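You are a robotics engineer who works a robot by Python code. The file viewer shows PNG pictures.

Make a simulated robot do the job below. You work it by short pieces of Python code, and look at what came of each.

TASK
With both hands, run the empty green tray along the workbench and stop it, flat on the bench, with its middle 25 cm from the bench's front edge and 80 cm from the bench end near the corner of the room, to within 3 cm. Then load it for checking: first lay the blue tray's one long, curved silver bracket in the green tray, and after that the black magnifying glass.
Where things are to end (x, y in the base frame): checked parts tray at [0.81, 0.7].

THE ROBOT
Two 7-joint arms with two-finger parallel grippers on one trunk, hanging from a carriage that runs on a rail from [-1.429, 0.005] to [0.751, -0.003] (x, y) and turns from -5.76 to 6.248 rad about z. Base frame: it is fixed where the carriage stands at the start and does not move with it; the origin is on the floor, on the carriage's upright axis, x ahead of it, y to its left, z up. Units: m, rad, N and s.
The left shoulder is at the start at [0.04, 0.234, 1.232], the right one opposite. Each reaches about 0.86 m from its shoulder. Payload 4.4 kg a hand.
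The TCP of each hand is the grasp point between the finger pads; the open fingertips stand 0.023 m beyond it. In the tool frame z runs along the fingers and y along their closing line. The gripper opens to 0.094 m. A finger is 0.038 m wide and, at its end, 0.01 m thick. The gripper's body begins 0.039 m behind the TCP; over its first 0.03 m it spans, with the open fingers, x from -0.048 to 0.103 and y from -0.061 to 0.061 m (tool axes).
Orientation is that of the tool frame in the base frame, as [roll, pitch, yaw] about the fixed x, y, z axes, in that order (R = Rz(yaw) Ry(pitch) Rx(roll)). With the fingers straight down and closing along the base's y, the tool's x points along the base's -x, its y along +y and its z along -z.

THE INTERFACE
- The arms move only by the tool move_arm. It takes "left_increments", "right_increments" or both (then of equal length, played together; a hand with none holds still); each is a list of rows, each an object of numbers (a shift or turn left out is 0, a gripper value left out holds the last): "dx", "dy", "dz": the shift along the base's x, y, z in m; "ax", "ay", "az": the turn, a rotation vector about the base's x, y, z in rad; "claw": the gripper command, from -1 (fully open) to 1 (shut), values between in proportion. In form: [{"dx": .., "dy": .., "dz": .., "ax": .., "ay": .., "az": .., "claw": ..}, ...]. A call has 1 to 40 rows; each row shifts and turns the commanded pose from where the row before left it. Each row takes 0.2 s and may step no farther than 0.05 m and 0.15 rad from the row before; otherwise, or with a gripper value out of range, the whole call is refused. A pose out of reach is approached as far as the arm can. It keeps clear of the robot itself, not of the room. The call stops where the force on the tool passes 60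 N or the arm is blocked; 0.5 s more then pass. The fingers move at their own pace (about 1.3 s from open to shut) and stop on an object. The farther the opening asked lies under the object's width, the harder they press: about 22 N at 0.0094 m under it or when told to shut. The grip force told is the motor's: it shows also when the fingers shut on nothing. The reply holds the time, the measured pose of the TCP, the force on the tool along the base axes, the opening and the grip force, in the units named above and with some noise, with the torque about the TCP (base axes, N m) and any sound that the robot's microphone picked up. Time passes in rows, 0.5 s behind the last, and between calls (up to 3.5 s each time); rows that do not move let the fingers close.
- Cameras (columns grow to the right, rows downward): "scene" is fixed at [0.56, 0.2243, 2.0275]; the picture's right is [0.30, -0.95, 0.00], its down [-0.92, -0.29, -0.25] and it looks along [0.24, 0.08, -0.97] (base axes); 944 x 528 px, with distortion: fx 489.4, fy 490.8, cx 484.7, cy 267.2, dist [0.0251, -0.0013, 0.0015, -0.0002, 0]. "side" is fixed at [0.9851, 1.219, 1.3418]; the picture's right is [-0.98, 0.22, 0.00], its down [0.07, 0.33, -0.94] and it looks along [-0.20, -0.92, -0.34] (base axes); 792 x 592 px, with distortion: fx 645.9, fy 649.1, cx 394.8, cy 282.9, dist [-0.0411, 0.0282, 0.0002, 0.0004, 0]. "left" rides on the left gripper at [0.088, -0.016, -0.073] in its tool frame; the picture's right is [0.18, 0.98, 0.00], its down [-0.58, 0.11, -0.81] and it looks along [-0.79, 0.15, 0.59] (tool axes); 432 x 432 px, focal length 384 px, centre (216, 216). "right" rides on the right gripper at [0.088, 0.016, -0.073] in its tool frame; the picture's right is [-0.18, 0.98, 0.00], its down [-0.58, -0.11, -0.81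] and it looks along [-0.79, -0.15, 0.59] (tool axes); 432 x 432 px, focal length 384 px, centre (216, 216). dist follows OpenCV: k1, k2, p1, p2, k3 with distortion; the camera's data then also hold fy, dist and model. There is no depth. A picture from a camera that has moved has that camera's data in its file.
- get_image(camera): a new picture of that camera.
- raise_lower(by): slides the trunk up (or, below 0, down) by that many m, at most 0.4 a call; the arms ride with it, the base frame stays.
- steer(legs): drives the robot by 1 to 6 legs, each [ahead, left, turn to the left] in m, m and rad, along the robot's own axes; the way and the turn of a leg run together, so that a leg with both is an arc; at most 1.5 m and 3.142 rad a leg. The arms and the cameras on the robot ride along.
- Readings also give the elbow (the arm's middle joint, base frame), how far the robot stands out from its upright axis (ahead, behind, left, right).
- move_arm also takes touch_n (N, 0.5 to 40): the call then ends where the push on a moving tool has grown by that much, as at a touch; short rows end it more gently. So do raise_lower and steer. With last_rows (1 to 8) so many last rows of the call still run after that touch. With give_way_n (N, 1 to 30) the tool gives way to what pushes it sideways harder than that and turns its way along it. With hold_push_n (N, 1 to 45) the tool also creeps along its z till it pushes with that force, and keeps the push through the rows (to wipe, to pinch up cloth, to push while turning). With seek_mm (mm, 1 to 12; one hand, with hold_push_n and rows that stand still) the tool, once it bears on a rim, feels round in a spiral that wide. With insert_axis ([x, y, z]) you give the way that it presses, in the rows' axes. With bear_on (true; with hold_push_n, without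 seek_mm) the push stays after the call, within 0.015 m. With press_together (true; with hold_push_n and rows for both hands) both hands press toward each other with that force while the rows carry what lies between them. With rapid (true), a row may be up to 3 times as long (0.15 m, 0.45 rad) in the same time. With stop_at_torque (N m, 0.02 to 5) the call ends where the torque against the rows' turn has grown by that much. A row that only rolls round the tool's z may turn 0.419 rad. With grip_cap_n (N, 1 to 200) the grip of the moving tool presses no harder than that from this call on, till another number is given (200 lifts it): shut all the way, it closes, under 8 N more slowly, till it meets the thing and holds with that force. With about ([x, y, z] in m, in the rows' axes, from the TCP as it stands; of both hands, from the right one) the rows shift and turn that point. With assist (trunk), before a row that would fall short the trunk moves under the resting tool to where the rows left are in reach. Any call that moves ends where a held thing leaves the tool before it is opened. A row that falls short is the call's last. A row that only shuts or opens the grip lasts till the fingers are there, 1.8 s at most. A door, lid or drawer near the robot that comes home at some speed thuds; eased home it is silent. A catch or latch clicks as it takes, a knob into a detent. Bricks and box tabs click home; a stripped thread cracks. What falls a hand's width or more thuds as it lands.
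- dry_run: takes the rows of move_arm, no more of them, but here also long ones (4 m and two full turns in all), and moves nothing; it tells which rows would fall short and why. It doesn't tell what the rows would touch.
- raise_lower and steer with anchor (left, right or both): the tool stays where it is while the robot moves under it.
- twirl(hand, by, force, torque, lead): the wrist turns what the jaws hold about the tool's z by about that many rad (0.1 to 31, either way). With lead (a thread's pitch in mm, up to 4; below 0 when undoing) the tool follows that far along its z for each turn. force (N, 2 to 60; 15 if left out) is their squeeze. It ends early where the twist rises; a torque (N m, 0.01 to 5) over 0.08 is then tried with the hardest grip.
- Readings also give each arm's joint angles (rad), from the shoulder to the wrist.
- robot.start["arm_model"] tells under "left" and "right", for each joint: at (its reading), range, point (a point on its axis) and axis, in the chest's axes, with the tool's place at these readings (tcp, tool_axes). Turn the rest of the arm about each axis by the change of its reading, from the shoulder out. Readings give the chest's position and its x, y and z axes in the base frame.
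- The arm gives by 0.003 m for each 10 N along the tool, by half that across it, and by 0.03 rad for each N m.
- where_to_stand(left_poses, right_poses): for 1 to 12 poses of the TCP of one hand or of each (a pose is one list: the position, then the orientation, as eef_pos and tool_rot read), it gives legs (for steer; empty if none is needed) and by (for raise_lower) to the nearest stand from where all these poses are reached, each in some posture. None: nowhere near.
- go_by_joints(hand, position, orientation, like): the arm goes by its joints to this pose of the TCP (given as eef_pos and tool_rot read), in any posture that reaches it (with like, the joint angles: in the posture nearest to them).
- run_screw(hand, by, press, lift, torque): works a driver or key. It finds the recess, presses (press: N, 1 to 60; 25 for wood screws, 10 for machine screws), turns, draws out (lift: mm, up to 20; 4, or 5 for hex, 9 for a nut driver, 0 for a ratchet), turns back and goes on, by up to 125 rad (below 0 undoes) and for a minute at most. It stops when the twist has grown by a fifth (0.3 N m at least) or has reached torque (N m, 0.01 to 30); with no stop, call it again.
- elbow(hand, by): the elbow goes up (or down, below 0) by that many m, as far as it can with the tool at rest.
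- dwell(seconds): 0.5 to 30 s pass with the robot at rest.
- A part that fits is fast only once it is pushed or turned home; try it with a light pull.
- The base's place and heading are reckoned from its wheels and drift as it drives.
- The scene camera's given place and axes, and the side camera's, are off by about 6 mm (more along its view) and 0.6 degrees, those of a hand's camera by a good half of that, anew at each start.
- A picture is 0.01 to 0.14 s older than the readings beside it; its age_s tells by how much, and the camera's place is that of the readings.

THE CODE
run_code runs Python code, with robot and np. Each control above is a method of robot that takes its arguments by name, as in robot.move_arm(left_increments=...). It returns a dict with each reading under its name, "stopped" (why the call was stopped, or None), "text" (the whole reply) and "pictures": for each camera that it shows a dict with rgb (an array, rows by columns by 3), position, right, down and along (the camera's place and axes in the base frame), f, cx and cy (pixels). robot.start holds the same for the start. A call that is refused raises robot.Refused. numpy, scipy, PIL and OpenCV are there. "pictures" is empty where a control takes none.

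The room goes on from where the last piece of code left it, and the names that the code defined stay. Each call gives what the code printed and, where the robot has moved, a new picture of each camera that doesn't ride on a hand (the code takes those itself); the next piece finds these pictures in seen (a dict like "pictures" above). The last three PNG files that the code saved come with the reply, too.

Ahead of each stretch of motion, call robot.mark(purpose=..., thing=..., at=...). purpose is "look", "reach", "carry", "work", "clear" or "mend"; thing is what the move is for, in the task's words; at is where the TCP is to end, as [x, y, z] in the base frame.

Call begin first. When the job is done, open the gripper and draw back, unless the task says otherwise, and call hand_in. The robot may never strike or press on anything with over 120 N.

Request:
begin()

```text
The code runs in /workdir/runs/start0.
time: 0.0
left_eef_pos: [0.3852, 0.4613, 1.1618]
left_tool_rot: [-3.141, -0.002, -3.14]
left_wrist_force: [0.0, -0.5, 0.6]
left_torque: [-0.04, 0.04, 0.02]
left_finger_gap: 0.0941
left_grasp_force: 0.0
left_joint angles: [-0.173, 1.833, 0.258, 2.033, 1.838, -1.525, 0.513]
left_elbow: [0.0891, 0.5926, 1.3291]
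right_eef_pos: [0.498, 0.0181, 1.2356]
right_tool_rot: [3.141, 0.001, -3.141]
right_wrist_force: [-0.3, 0.0, 1.2]
right_torque: [-0.01, -0.02, 0.02]
right_finger_gap: 0.0941
right_grasp_force: 0.0
right_joint angles: [1.887, 0.229, -1.527, 1.532, -1.267, 1.693, -1.812]
right_elbow: [0.3926, -0.2883, 1.3501]
trunk travel left (down, up): [-0.369, 0.401]
robot x, y, heading: [0.0001, 0.0015, 0.002]
stands out: [0.547, 0.094, 0.672, 0.352]
chest position: [0.0004, -0.0013, 1.2329]
chest axes: [[1.0, 0.0, 0.0], [0.0, 1.0, 0.0], [0.0, 0.0, 1.0]]
at 0 s; pictures: scene, side
```

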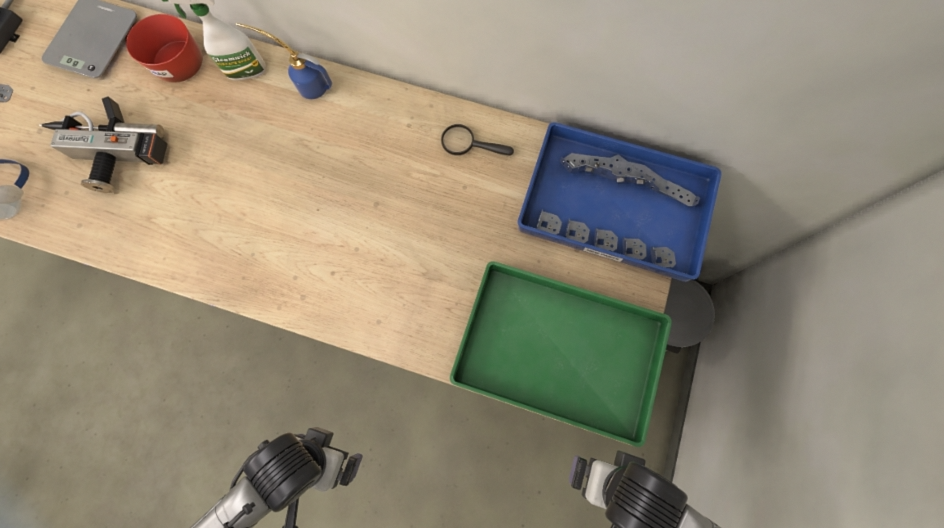

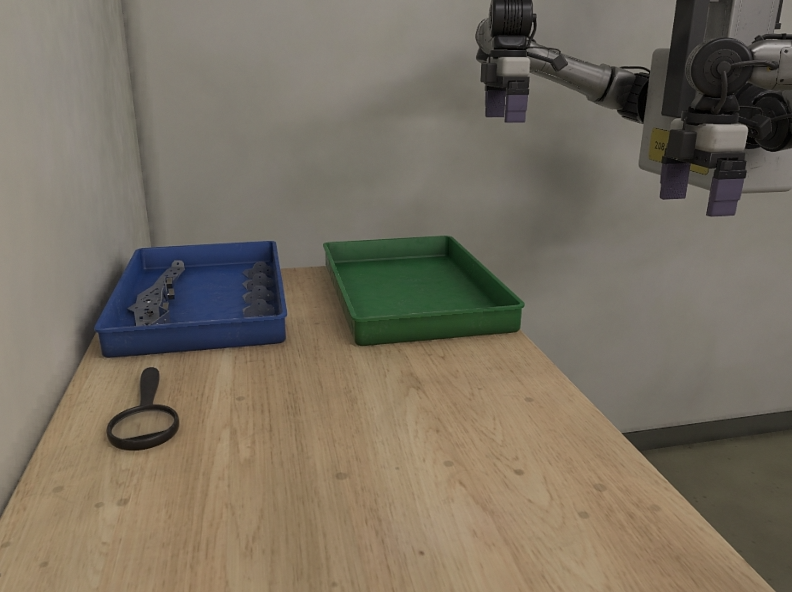

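```python
import numpy as np, cv2
from PIL import Image
print(robot.start.keys())
print(robot.start['arm_model'])
P=robot.start['pictures']
for k,v in P.items():
    print(k,{a:b for a,b in v.items() if a!='rgb'})
def save(rgb,name,box=None,s=1):
    im=Image.fromarray(np.asarray(rgb).astype(np.uint8))
    if box: im=im.crop(box)
    im=im.resize((int(im.width*s),int(im.height*s)),Image.LANCZOS)
    im.save(name)
save(P['scene']['rgb'],'a.png',(420,100,760,460),3.5)
save(P['side']['rgb'],'b.png',(70,210,560,470),3)
```

```text
dict_keys(['stopped', 'text', 'time', 'left_eef_pos', 'left_tool_rot', 'left_wrist_force', 'left_torque', 'left_finger_gap', 'left_grasp_force', 'left_joint angles', 'left_elbow', 'right_eef_pos', 'right_tool_rot', 'right_wrist_force', 'right_torque', 'right_finger_gap', 'right_grasp_force', 'right_joint angles', 'right_elbow', 'trunk travel left (down, up)', 'robot x, y, heading', 'stands out', 'chest position', 'chest axes', 'pictures', 'arm_model'])
{'left': {'at': [-0.17261, 1.83294, 0.25813, 2.03296, 1.83696, -1.52559, 0.51313], 'range': [[-1.15192, 2.96706], [-0.40143, 2.56563], [-2.56563, 2.56563], [0.03491, 2.51327], [-2.86234, 2.86234], [-2.00713, 2.00713], [-3.00197, 3.00197]], 'point': [[0.04, 0.1614, 0.0], [0.04, 0.2344, 0.0], [0.045, 0.3429, 0.0287], [0.0878, 0.594, 0.0981], [0.1936, 0.5691, 0.1016], [0.3863, 0.4606, 0.0916], [0.3863, 0.4606, 0.0366]], 'axis': [[0.0, -1.0, 0.0], [0.9852, 0.0, -0.1717], [-0.0445, -0.9658, -0.2554], [0.0912, 0.2506, -0.9638], [-0.8706, 0.4899, 0.0451], [-0.4904, -0.8715, 0.0], [-0.0001, 0.0, 1.0]], 'slides': [False, False, False, False, False, False, False], 'tcp': [0.3863, 0.4606, -0.0704], 'tool_axes': [[-1.0, -0.0005, -0.0001], [-0.0005, 1.0, 0.0], [0.0001, 0.0, -1.0]]}, 'right': {'at': [1.88618, 0.22846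, -1.52769, 1.53292, -1.26641, 1.69279, -1.8113], 'range': [[-1.15192, 2.96706], [-0.40143, 2.56563], [-2.56563, 2.56563], [0.03491, 2.51327], [-2.86234, 2.86234], [-2.00713, 2.00713], [-3.00197, 3.00197]], 'point': [[0.04, -0.1614, 0.0], [0.04, -0.2343, 0.0], [0.144, -0.2598, 0.034], [0.3931, -0.2887, 0.1166], [0.4464, -0.1966, 0.1387], [0.4988, 0.0168, 0.1658], [0.4988, 0.0168, 0.1108]], 'axis': [[0.0, -1.0, 0.0], [0.3101, 0.0, -0.9507], [0.926, -0.2264, 0.302], [-0.3191, -0.042, 0.9468], [0.2366, 0.9638, 0.1225], [-0.9712, 0.2384, -0.0001], [0.0003, 0.0009, -1.0]], 'slides': [False, False, False, False, False, False, False], 'tcp': [0.4989, 0.0169, 0.0038], 'tool_axes': [[-1.0, 0.0002, -0.0003], [0.0002, 1.0, 0.0009], [0.0003, 0.0009, -1.0]]}}
scene {'position': array([0.56  , 0.2243, 2.0275]), 'right': array([ 0.3034, -0.9529,  0.    ]), 'down': array([-0.9216, -0.2935, -0.254 ]), 'along': array([ 0.242 ,  0.0771, -0.9672]), 'f': 489.4, 'cx': 484.7, 'cy': 267.2, 'fy': 490.8, 'dist': array([ 0.0251, -0.0013,  0.0015, -0.0002,  0.    ]), 'model': 'radial', 'age_s': 0.03}
right {'position': array([0.4107, 0.0329, 1.3069]), 'right': array([0.1841, 0.9829, 0.0023]), 'down': array([ 0.5818, -0.1109,  0.8057]), 'along': array([ 0.7922, -0.147 , -0.5923]), 'f': 383.7, 'cx': 216.0, 'cy': 216.0, 'age_s': 0.045}
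left {'position': array([0.2982, 0.4432, 1.2347]), 'right': array([-1.847e-01,  9.828e-01,  2.000e-04]), 'down': array([0.5809, 0.109 , 0.8067]), 'along': array([ 0.7927,  0.1491, -0.591 ]), 'f': 383.7, 'cx': 216.0, 'cy': 216.0, 'age_s': 0.026}
side {'position': array([0.9851, 1.219 , 1.3418]), 'right': array([-0.9762,  0.2168,  0.    ]), 'down': array([ 0.0735,  0.331 , -0.9408]), 'along': array([-0.204 , -0.9184, -0.339 ]), 'f': 645.9, 'cx': 394.8, 'cy': 282.9, 'fy': 649.1, 'dist': array([-0.0411,  0.0282,  0.0002,  0.0004,  0.    ]), 'model': 'radial', 'age_s': 0.017}
at 0 s; pictures: a.png, b.png
```

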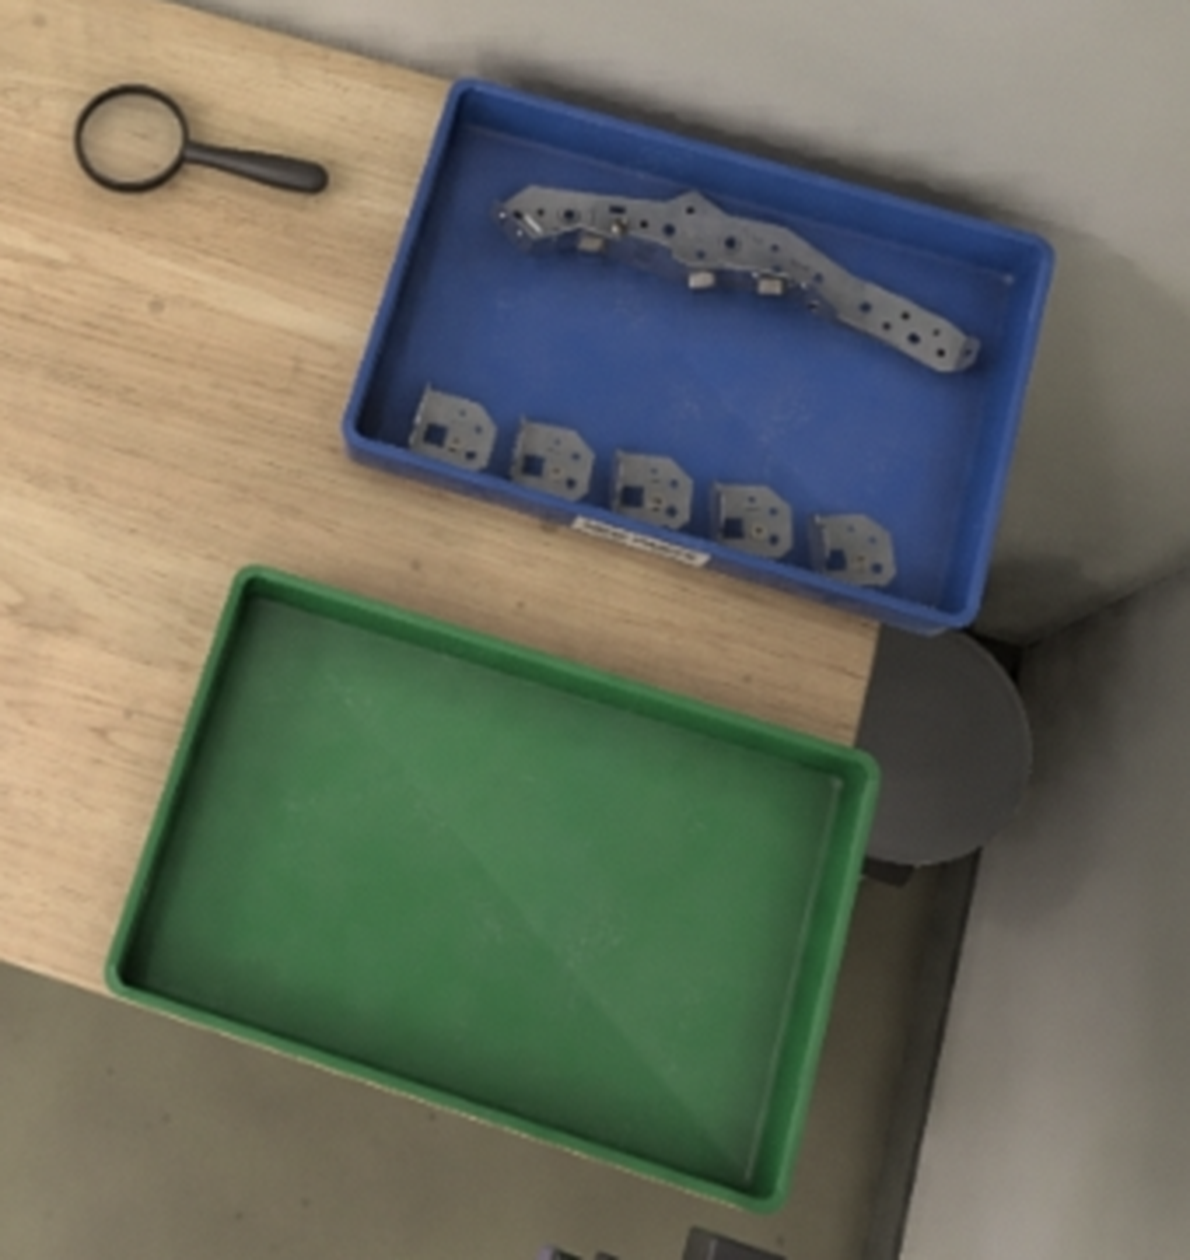

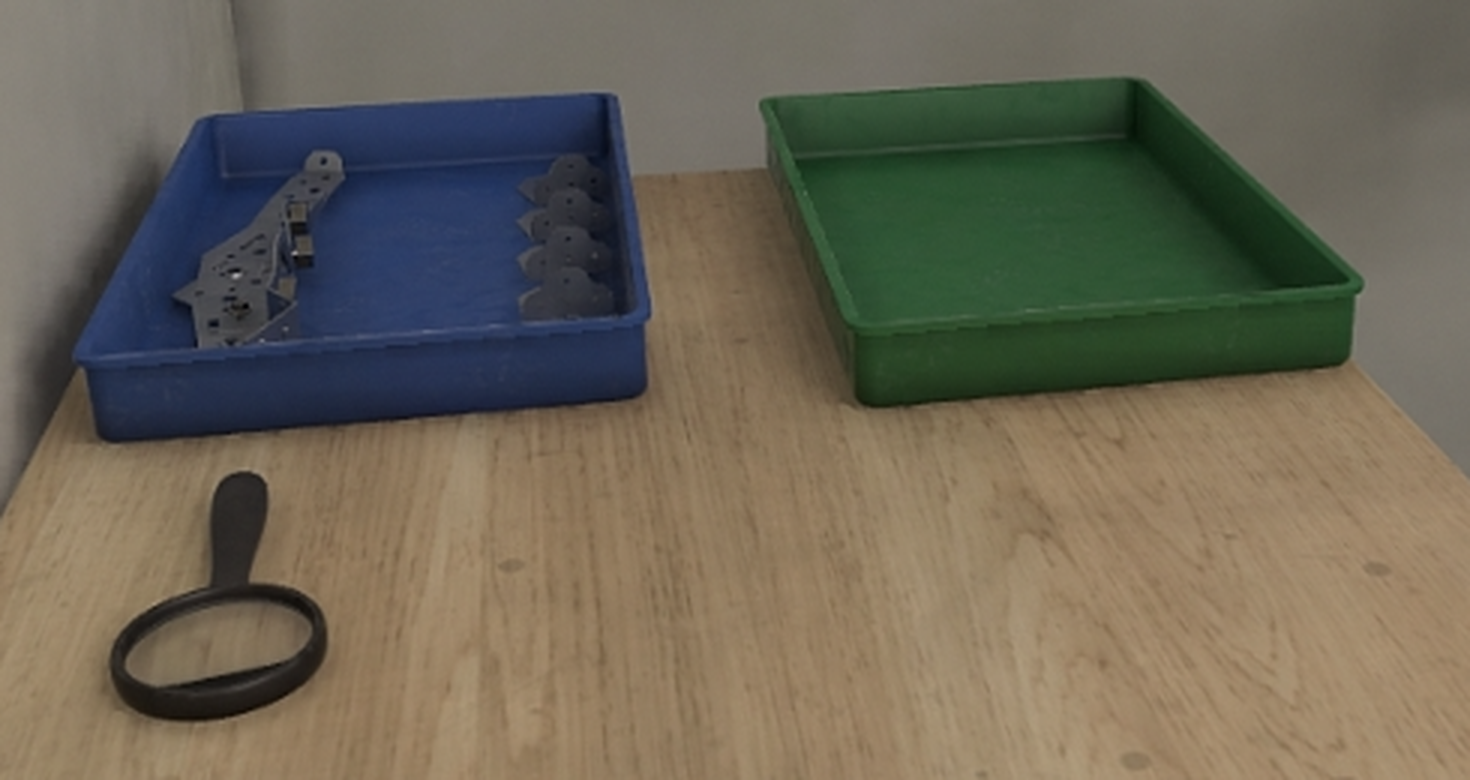

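```python
def ray(c,u,v):
    fx=c['f'];fy=c.get('fy',fx)
    K=np.array([[fx,0,c['cx']],[0,fy,c['cy']],[0,0,1.]])
    d=np.array(c.get('dist',np.zeros(5)),float)
    p=cv2.undistortPoints(np.array([[[u,v]]],float),K,d)[0,0]
    r=p[0]*np.array(c['right'])+p[1]*np.array(c['down'])+np.array(c['along'])
    return np.array(c['position'],float),r/np.linalg.norm(r)
def onz(c,u,v,z):
    o,r=ray(c,u,v);return o+r*(z-o[2])/r[2]
def tri(*obs):
    A=np.zeros((3,3));b=np.zeros(3);R=[]
    for c,u,v in obs:
        o,r=ray(c,u,v);M=np.eye(3)-np.outer(r,r);A+=M;b+=M@o;R.append((o,M))
    p=np.linalg.solve(A,b)
    return p,[round(float(np.linalg.norm(M@(p-o))),4) for o,M in R]
def proj(c,p):
    fx=c['f'];fy=c.get('fy',fx)
    K=np.array([[fx,0,c['cx']],[0,fy,c['cy']],[0,0,1.]])
    d=np.array(c.get('dist',np.zeros(5)),float)
    p=np.atleast_2d(np.array(p,float))-np.array(c['position'])
    q=np.stack([p@np.array(c['right']),p@np.array(c['down']),p@np.array(c['along'])],1)
    return cv2.projectPoints(q,np.zeros(3),np.zeros(3),K,d)[0].reshape(-1,2)
np.set_printoptions(precision=4,suppress=True)
S=P['scene'];D=P['side']
sa=lambda x,y:(S,420+x/3.5-.5+.14,100+y/3.5-.5+.14)
sb=lambda x,y:(D,70+x/3-.33,210+y/3-.33)
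pairs={'g far-left(y+,x+)':((243,567),(850,326)),'g near-left':((105,985),(1362,283)),'g near-right':((780,1212),(1141,79)),'g far right':((880,757),(761,101)),
'b far left':((457,79),(76,359)),'b near left':((342,440),(650,316)),'b near right':((976,622),(616,94)),'b far right':((1055,240),(200,117)),
'mag tip':((326,180),(241,475)),'mag ring':((131,138),(220,645)),'knot':((157,305),(511,566)),'brk end hole':((968,352),(323,160))}
for k,(a,b) in pairs.items(): print(k,*tri(sa(*a),sb(*b)))
save(P['left']['rgb'],'l.png',None,2);save(P['right']['rgb'],'r.png',None,2)
```

```text
g far-left(y+,x+) [0.8466 0.3042 0.9507] [0.0017, 0.0017]
g near-left [0.5667 0.3057 0.9513] [0.0007, 0.0007]
g near-right [ 0.5644 -0.1147  0.951 ] [0.0019, 0.0019]
g far right [ 0.8472 -0.1149  0.952 ] [0.0013, 0.0013]
b far left [1.2301 0.2681 0.9525] [0.0018, 0.0018]
b near left [0.9482 0.2682 0.951 ] [0.0002, 0.0002]
b near right [ 0.9494 -0.1542  0.9533] [0.0029, 0.0029]
b far right [ 1.2326 -0.1527  0.9538] [0.0011, 0.0011]
mag tip [1.1477 0.337  0.9144] [0.0017, 0.0017]
mag ring [1.1391 0.4819 0.9088] [0.0011, 0.0011]
knot [1.0234 0.4247 0.9001] [0.0, 0.0]
brk end hole [ 1.1498 -0.1219  0.9262] [0.0014, 0.0014]
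at 0 s; pictures: l.png, r.png
```

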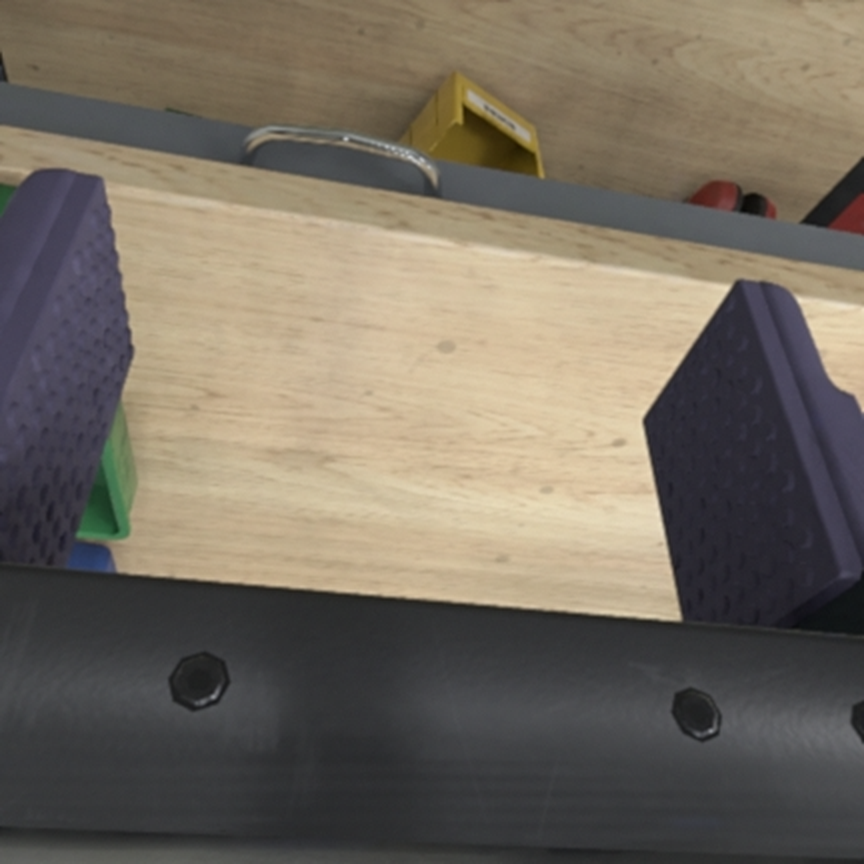

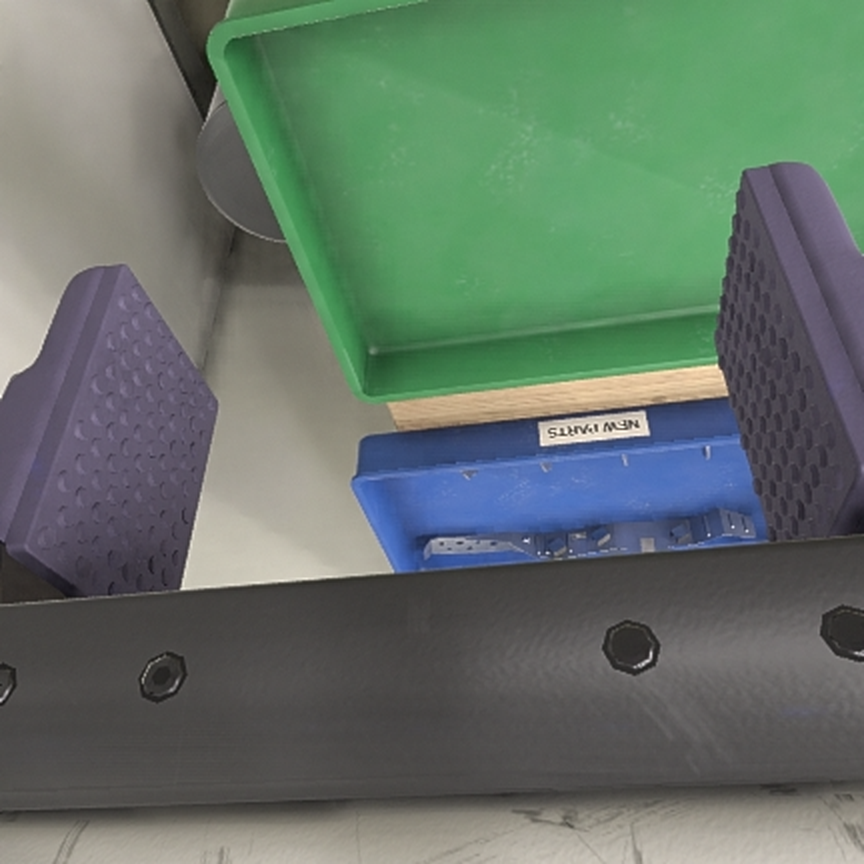

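```python
def ortho(c,z,xr,yr,res,name,grid=0.1,extra=None):
    xs=np.arange(xr[1],xr[0],-res);ys=np.arange(yr[1],yr[0],-res)
    X,Y=np.meshgrid(xs,ys,indexing='ij')
    p=np.stack([X.ravel(),Y.ravel(),np.full(X.size,z)],1)-np.array(c['position'])
    q=np.stack([p@np.array(c['right']),p@np.array(c['down']),p@np.array(c['along'])],1)
    a=q[:,0]/q[:,2];b=q[:,1]/q[:,2];k1,k2,p1,p2,k3=c.get('dist',np.zeros(5));r2=a*a+b*b
    rad=1+k1*r2+k2*r2*r2
    u=c['f']*(a*rad+2*p1*a*b+p2*(r2+2*a*a))+c['cx'];v=c.get('fy',c['f'])*(b*rad+p1*(r2+2*b*b)+2*p2*a*b)+c['cy']
    u[q[:,2]<0]=-10
    im=cv2.remap(np.asarray(c['rgb']).astype(np.uint8),u.reshape(X.shape).astype(np.float32),v.reshape(X.shape).astype(np.float32),cv2.INTER_CUBIC)
    ov=im.copy()
    for x in np.arange(np.ceil(xr[0]/grid)*grid,xr[1],grid):
        r=int(round((xr[1]-x)/res));cv2.line(ov,(0,r),(im.shape[1],r),(255,255,0),1)
    for y in np.arange(np.ceil(yr[0]/grid)*grid,yr[1],grid):
        r=int(round((yr[1]-y)/res));cv2.line(ov,(r,0),(r,im.shape[0]),(255,255,0),1)
    im=cv2.addWeighted(im,.7,ov,.3,0)
    for x in np.arange(np.ceil(xr[0]/grid)*grid,xr[1],grid):
        r=int(round((xr[1]-x)/res));cv2.putText(im,'%.2f'%x,(2,r-2),0,.4,(255,0,0),1)
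    for y in np.arange(np.ceil(yr[0]/grid)*grid,yr[1],grid):
        r=int(round((yr[1]-y)/res));cv2.putText(im,'%.2f'%y,(r+2,12),0,.4,(255,0,0),1)
    for poly in extra or []:
        pts=np.array([[(yr[1]-y)/res,(xr[1]-x)/res] for x,y in poly]).round().astype(np.int32)
        cv2.polylines(im,[pts],True,(255,0,255),1)
    Image.fromarray(im).save(name)
rect=lambda x,y:[(x-.142,y-.21),(x+.142,y-.21),(x+.142,y+.21),(x-.142,y+.21)]
ortho(S,0.90,(0.45,1.35),(-0.4,1.6),0.00125,'o1.png',extra=[rect(.81,.7)])
ortho(S,0.951,(0.5,1.28),(-0.22,0.4),0.0007,'o2.png',grid=.05)
ortho(S,0.912,(1.02,1.25),(-0.18,0.56),0.0004,'o3.png',grid=.02)
```

```text
at 0 s; pictures: o1.png, o2.png, o3.png
```

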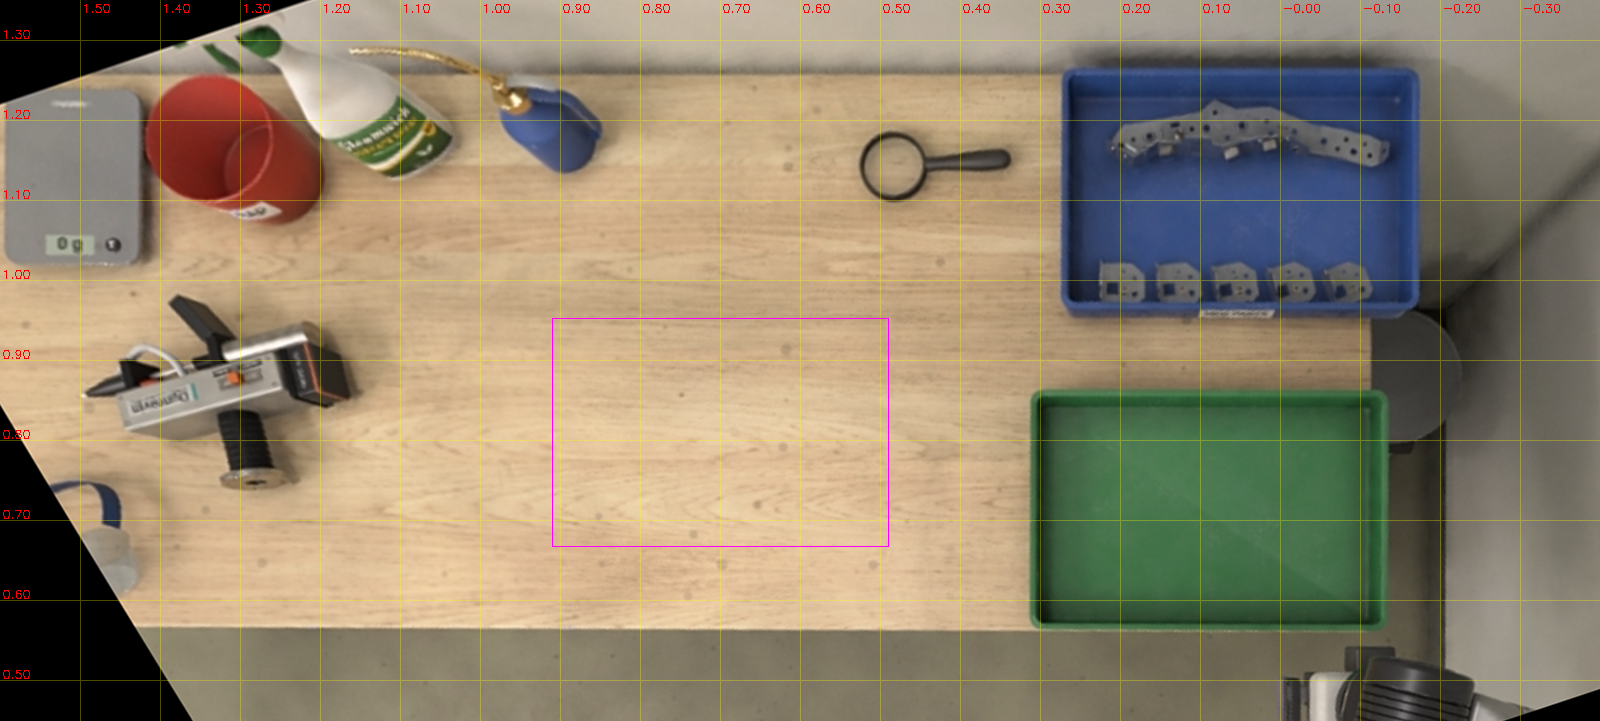

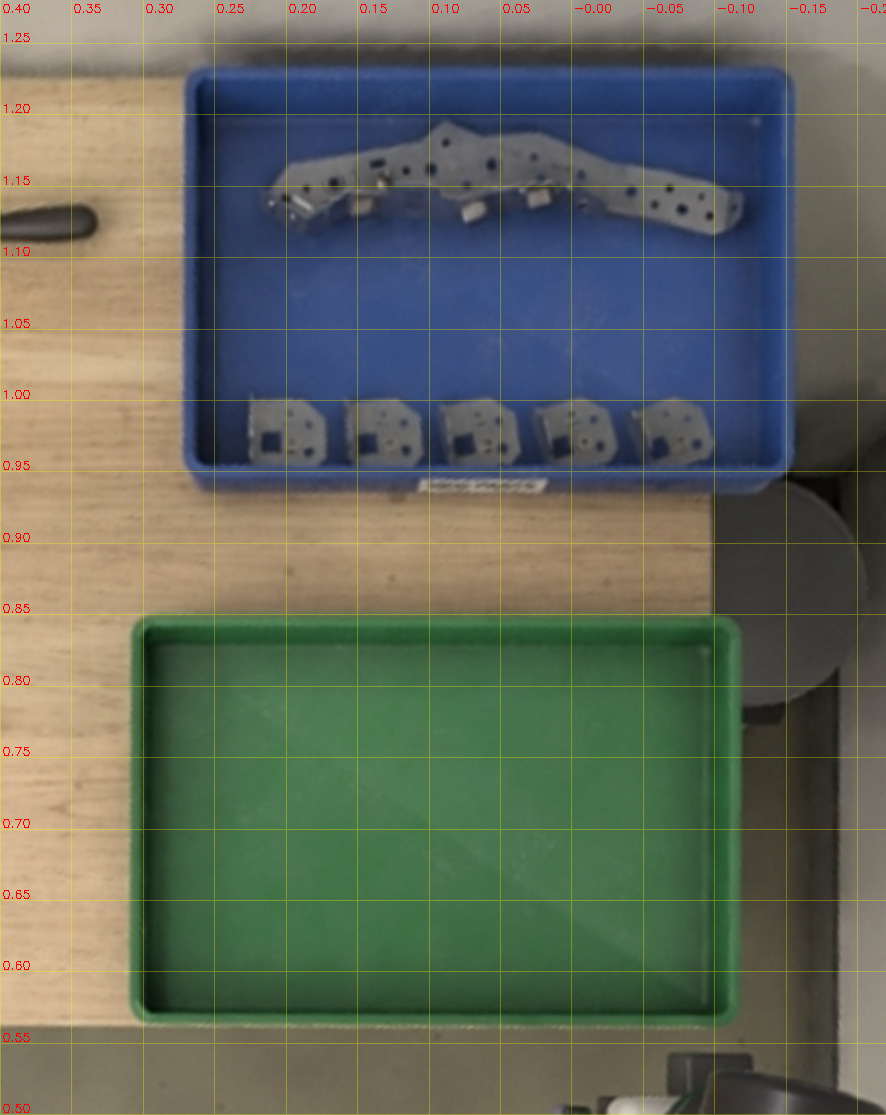

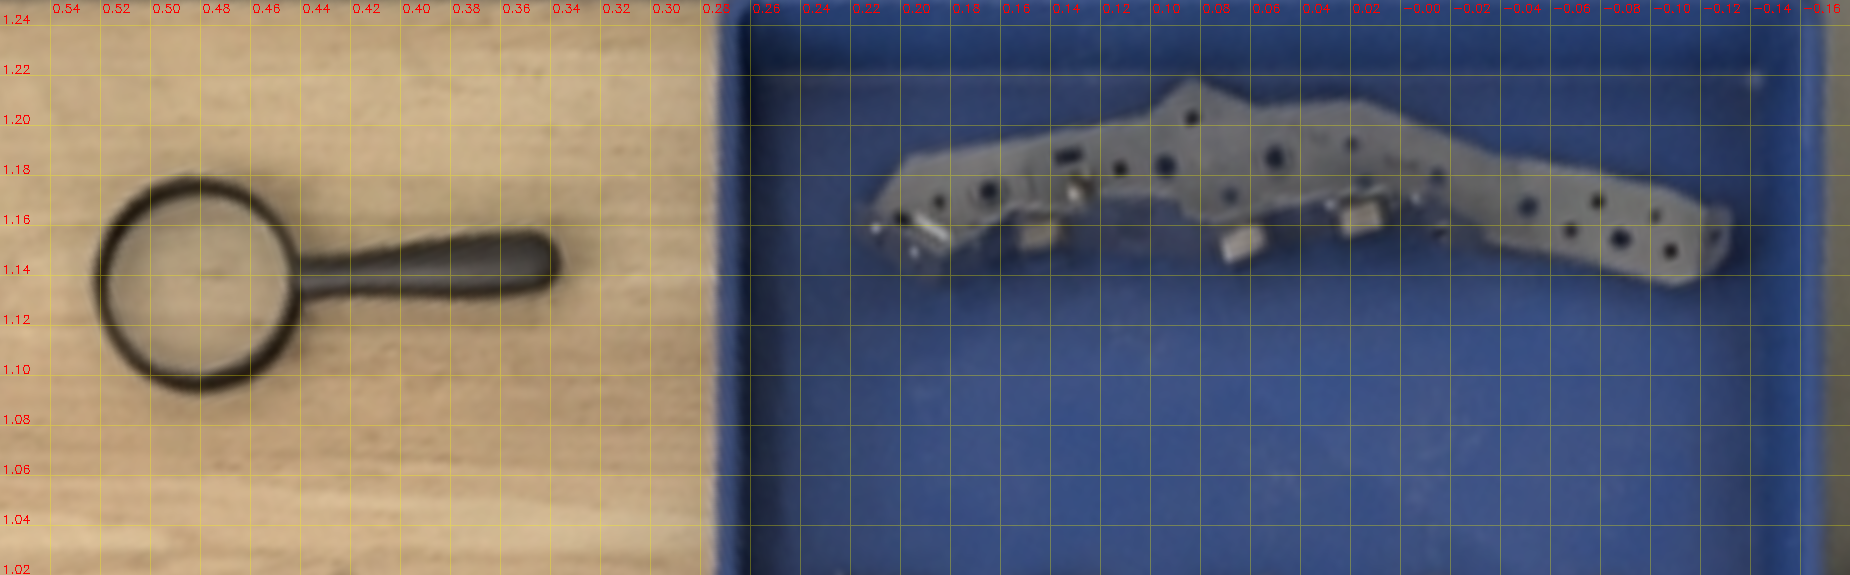

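```python
from scipy.spatial.transform import Rotation as Ro
print('wall foot',onz(S,676,460,0),onz(S,697,360,0),onz(S,712,285,0))
print('chest in side',proj(D,[[0,0,1.233],[0,0,1.1],[0,0,1.0],[0.1,0.15,1.05],[0.1,-.15,1.05]]))
save(D['rgb'],'b.png',(440,0,792,260),3.5)
R0=np.diag([-1.,1,-1])
def Rt(yaw=0,tx=0,ty=0): return Ro.from_rotvec([tx,0,0]).as_matrix()@Ro.from_rotvec([0,ty,0]).as_matrix()@Ro.from_rotvec([0,0,yaw]).as_matrix()@R0
def pose(p,R): return [float(a) for a in p]+[float(a) for a in Ro.from_matrix(R).as_euler('xyz')]
C0=np.array([.706,.095,0]);C1=np.array([.811,.696,0])
def poses(off,R): return [pose(C0+(C1-C0)*t+np.array(off),R) for t in (0,.33,.66,1)]
z=.94
opts={'ends':(poses([0,.205,z],Rt()),poses([0,-.205,z],Rt())),
'near+end':(poses([-.137,0,z],Rt(np.pi/2)),poses([0,-.205,z],Rt())),
'near+end2':(poses([-.137,0.05,z],Rt(np.pi/2)),poses([0.06,-.205,z],Rt())),
'near+far':(poses([-.137,-.1,z],Rt(np.pi/2)),poses([.137,-.1,z],Rt(np.pi/2))),
'near+near':(poses([-.137,.08,z],Rt(np.pi/2)),poses([-.137,-.15,z],Rt(np.pi/2)))}
for k,(l,r) in opts.items():
    try: print(k,robot.where_to_stand(left_poses=l,right_poses=r)['text'])
    except Exception as e: print(k,e)
```

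```text
wall foot [ 0.562  -0.5488  0.    ] [ 0.9594 -0.5528  0.    ] [ 1.2853 -0.5518  0.    ]
chest in side [[723.2775 106.1774]
 [713.1769 168.9927]
 [705.9205 213.7546]
 [715.8981 209.27  ]
 [631.8981 180.5836]]
ends legs: None
by: None
near+end legs: None
by: None
near+end2 legs: None
by: None
near+far legs: None
by: None
near+near legs: None
by: None
at 0 s; pictures: scene, side, b.png
```

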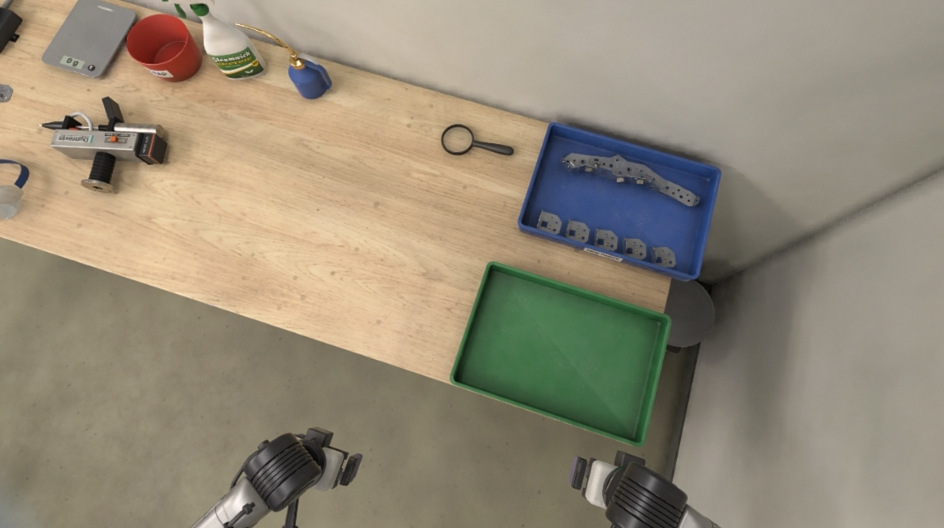

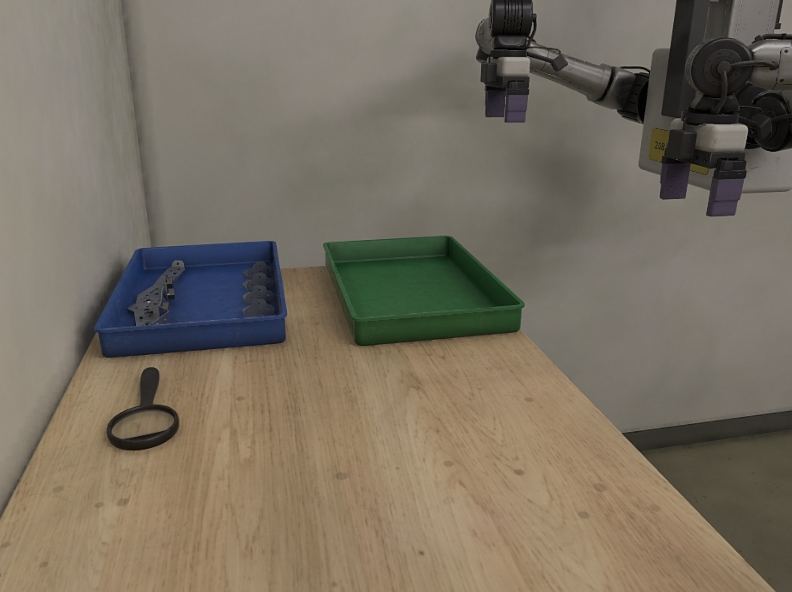

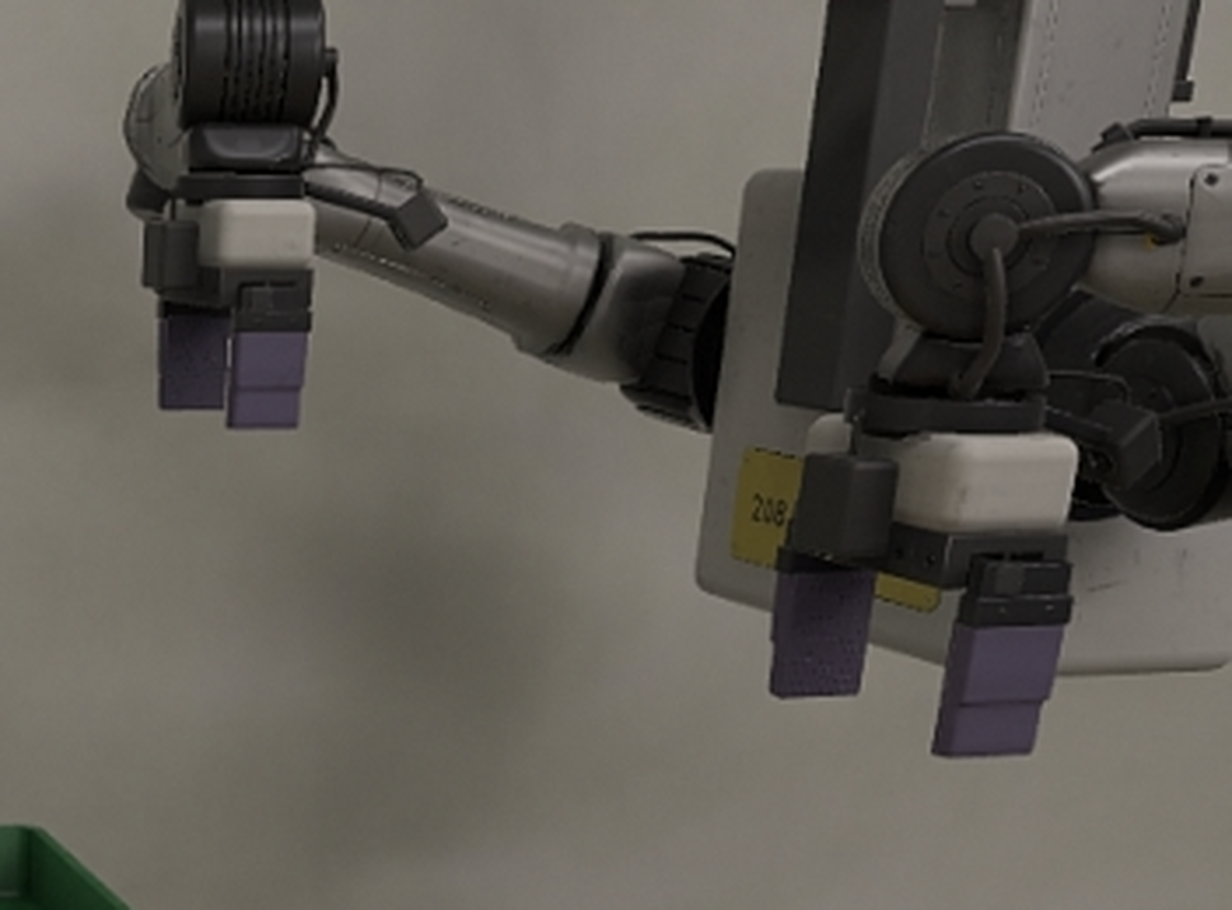

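```python
AM=robot.start['arm_model']
def rot(a,t):
    a=np.array(a,float);a/=np.linalg.norm(a);K=np.array([[0,-a[2],a[1]],[a[2],0,-a[0]],[-a[1],a[0],0]])
    return np.eye(3)+np.sin(t)*K+(1-np.cos(t))*K@K
def fk(h,q):
    m=AM[h];R=np.eye(3);t=np.zeros(3);pts=[];ax=[]
    for i in range(7):
        p=np.array(m['point'][i]);a=np.array(m['axis'][i])
        pts.append(R@p+t);ax.append(R@a)
        Ri=rot(a,q[i]-m['at'][i]);t=t+R@(p-Ri@p);R=R@Ri
    return R@np.array(m['tcp'])+t,R@np.array(m['tool_axes']).T,np.array(pts),np.array(ax)
for q4 in (.035,.2,.4,.6,.8,1,2,2.3,2.513):
    q=list(AM['left']['at']);q[3]=q4;p,R,pts,ax=fk('left',q);print(q4,np.linalg.norm(pts[5]-pts[1]))
import time
for k,(l,r) in opts.items():
    for sl in (slice(0,1),slice(0,2),slice(0,3),slice(3,4),slice(2,4),slice(1,4)):
        t=time.time()
        print(k,sl,robot.where_to_stand(left_poses=l[sl],right_poses=r[sl])['text'].replace('\n',' '),round(time.time()-t,1))
```

```text
0.035 0.7009991472221754
0.2 0.7027714964778136
0.4 0.6985429156838183
0.6 0.6873692625056785
0.8 0.6693639042327229
1 0.6447097724472813
2 0.43277573649429524
2.3 0.3458935182015123
2.513 0.2797484079957835
ends slice(0, 1, None) legs: [[0.15, -0.0005, 0.0]] by: 0.0 0.4
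ends slice(0, 2, None) legs: [[0.3033, -0.001, 0.0]] by: 0.0 0.4
ends slice(0, 3, None) legs: [[0.3783, -0.0013, 0.0], [0.0, 0.0, 0.262]] by: 0.0 0.5
ends slice(3, 4, None) legs: None by: None 0.4
ends slice(2, 4, None) legs: None by: None 0.4
ends slice(1, 4, None) legs: None by: None 0.3
near+end slice(0, 1, None) legs: [[0.15, -0.0005, 0.0]] by: 0.0 0.3
near+end slice(0, 2, None) legs: [[0.3033, -0.001, 0.0]] by: 0.0 0.4
near+end slice(0, 3, None) legs: [[0.3033, -0.001, 0.0], [0.0, 0.0, 0.524]] by: 0.0 0.5
near+end slice(3, 4, None) legs: [[0.6783, -0.0023, 0.0], [0.0, 0.0, 1.047]] by: -0.1 0.4
near+end slice(2, 4, None) legs: [[0.6783, -0.0023, 0.0], [0.0, 0.0, 1.047]] by: -0.1 0.3
near+end slice(1, 4, None) legs: [[0.6783, -0.0023, 0.0], [0.0, 0.0, 1.047]] by: 0.1 0.3
near+end2 slice(0, 1, None) legs: [[0.2283, -0.0008, 0.0]] by: 0.0 0.3
near+end2 slice(0, 2, None) legs: [[0.2283, -0.0008, 0.0], [0.0, 0.0, 0.262]] by: -0.1 0.4
near+end2 slice(0, 3, None) legs: [[0.3783, -0.0013, 0.0], [0.0, 0.0, 0.524]] by: 0.0 0.5
near+end2 slice(3, 4, None) legs: [[0.6783, -0.0023, 0.0], [0.0, 0.0, 1.047]] by: -0.1 0.4
near+end2 slice(2, 4, None) legs: [[0.6783, -0.0023, 0.0], [0.0, 0.0, 1.047]] by: -0.1 0.4
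near+end2 slice(1, 4, None) legs: [[0.6783, -0.0023, 0.0], [0.0, 0.0, 1.047]] by: 0.1 0.4
near+far slice(0, 1, None) legs: [[0.3033, -0.001, 0.0]] by: 0.0 0.4
near+far slice(0, 2, None) legs: [[0.3783, -0.0013, 0.0], [0.0, 0.0, 0.524]] by: 0.0 0.4
near+far slice(0, 3, None) legs: [[0.4533, -0.0015, 0.0], [0.0, 0.0, 1.047]] by: 0.1 0.5
near+far slice(3, 4, None) legs: [[0.7483, -0.0025, 0.0], [0.0, 0.0, 1.571]] by: -0.1 0.4
near+far slice(2, 4, None) legs: [[0.7483, -0.0025, 0.0], [0.0, 0.0, 1.571]] by: -0.1 0.4
near+far slice(1, 4, None) legs: [[0.7483, -0.0025, 0.0], [0.0, 0.0, 1.571]] by: 0.1 0.4
near+near slice(0, 1, None) legs: [] by: -0.1 0.4
near+near slice(0, 2, None) legs: [[0.15, -0.0005, 0.0]] by: -0.1 0.4
near+near slice(0, 3, None) legs: [[0.2283, -0.0008, 0.0], [0.0, 0.0, 0.262]] by: -0.1 0.5
near+near slice(3, 4, None) legs: None by: None 0.4
near+near slice(2, 4, None) legs: None by: None 0.4
near+near slice(1, 4, None) legs: None by: None 0.4
at 0 s; pictures: scene, side
```

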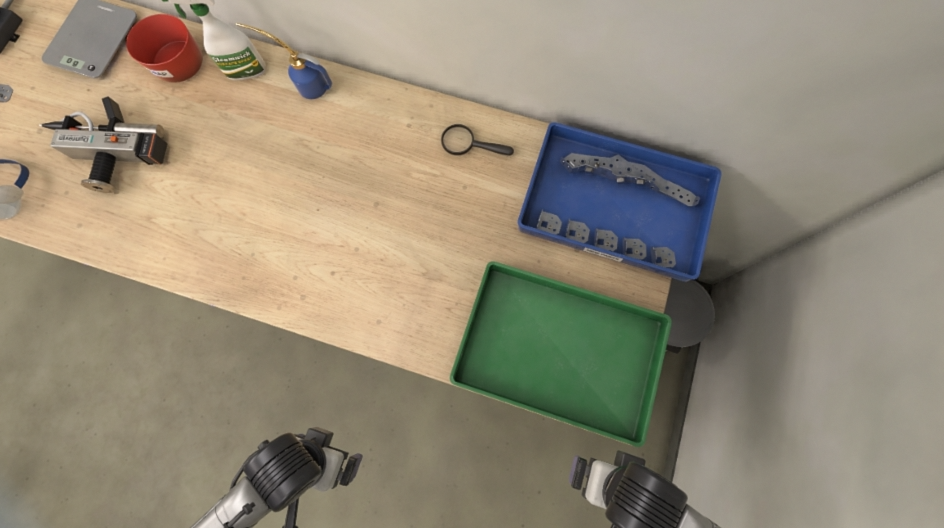

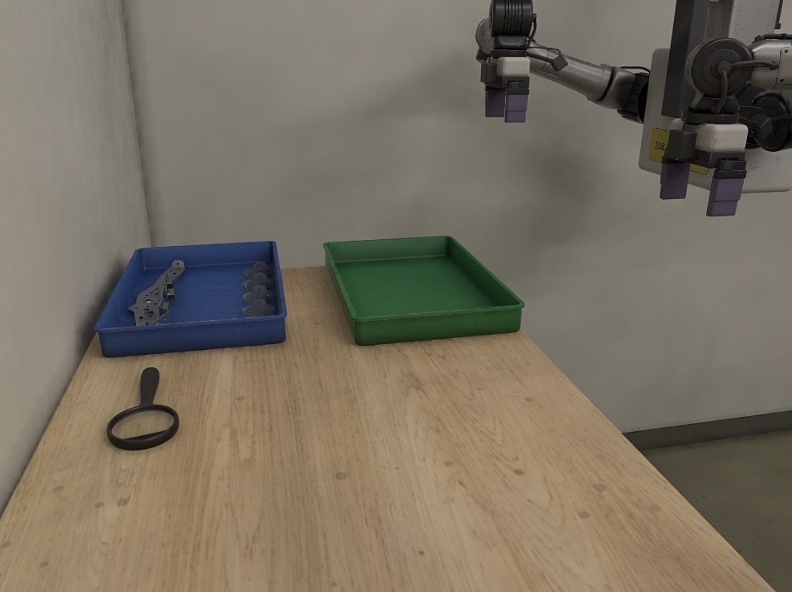

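```python
last=robot.start
def cur(h,r=None):
    r=r or last
    return np.array(r[h+'_eef_pos'],float),Ro.from_euler('xyz',r[h+'_tool_rot']).as_matrix()
def rows_from(p,R,seq):
    out=[]
    for s in seq:
        q,Q=s[0],s[1]
        d=np.array(q)-p;a=Ro.from_matrix(Q@R.T).as_rotvec()
        row=dict(dx=float(d[0]),dy=float(d[1]),dz=float(d[2]),ax=float(a[0]),ay=float(a[1]),az=float(a[2]))
        if len(s)>2 and s[2] is not None: row['claw']=float(s[2])
        out.append(row);p,R=np.array(q),Q
    return out
def rel(st,p,R):
    B=rot([0,0,1],-st[1]);return B@(np.array(p)-np.array([st[0],0,0])),B@R
RL=Rt(-np.pi/2);RR=Rt(0)
oL=np.array([-.139,.04,.943]);oR=np.array([.02,-.208,.943])
def Ct(t): return C0+(C1-C0)*np.array([t**1.5,t,0])
def plan(A,B,tm):
    L=[];Rr=[]
    def add(st,t,dz=0):
        L.append(rel(st,Ct(t)+oL+[0,0,dz],RL));Rr.append(rel(st,Ct(t)+oR+[0,0,dz],RR))
    add(A,0,.07);add(A,0)
    for t in np.linspace(0,tm,6)[1:]: add(A,t)
    for s in np.linspace(0,1,7)[1:]: add(np.array(A)*(1-s)+np.array(B)*s,tm)
    for t in np.linspace(tm,1.02,6)[1:]: add(B,t)
    add(B,1.02,.08)
    return L,Rr
for A,B,tm in [((.25,.25),(.6,.95),.58),((.25,.25),(.62,.85),.58),((.25,.25),(.65,1.05),.58),((.22,0),(.58,.95),.5)]:
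    L,Rr=plan(A,B,tm)
    r=robot.dry_run(left_increments=rows_from(*cur('left'),L),right_increments=rows_from(*cur('right'),Rr))
    print(A,B,tm,r['text'])
```

```text
(0.25, 0.25) (0.6, 0.95) 0.58 left hand would fall short: row 1, 2, 3, 4, 17, 18, 19 (row 1: joint 1, 2 at its end (1 is at the shoulder); short by 0.079 m and 0.332 rad; another posture of the arm reaches the last pose; with assist the robot looks for a place from which the rows are in reach)
(0.25, 0.25) (0.62, 0.85) 0.58 left hand would fall short: row 1, 2, 3, 4, 18 (row 1: joint 1, 2 at its end (1 is at the shoulder); short by 0.079 m and 0.332 rad; another posture of the arm reaches the last pose; with assist the robot looks for a place from which the rows are in reach)
(0.25, 0.25) (0.65, 1.05) 0.58 left hand would fall short: row 1, 2, 3, 4, 16, 17, 18, 19 (row 1: joint 1, 2 at its end (1 is at the shoulder); short by 0.079 m and 0.332 rad; another posture of the arm reaches the last pose; with assist the robot looks for a place from which the rows are in reach)
(0.22, 0) (0.58, 0.95) 0.5 left hand would fall short: row 1, 2, 3, 17, 18, 19 (row 1: joint 1, 2 at its end (1 is at the shoulder); short by 0.005 m and 0.017 rad; another posture of the arm reaches the last pose; with assist the robot looks for a place from which the rows are in reach)
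at 0 s; pictures: scene, side
```

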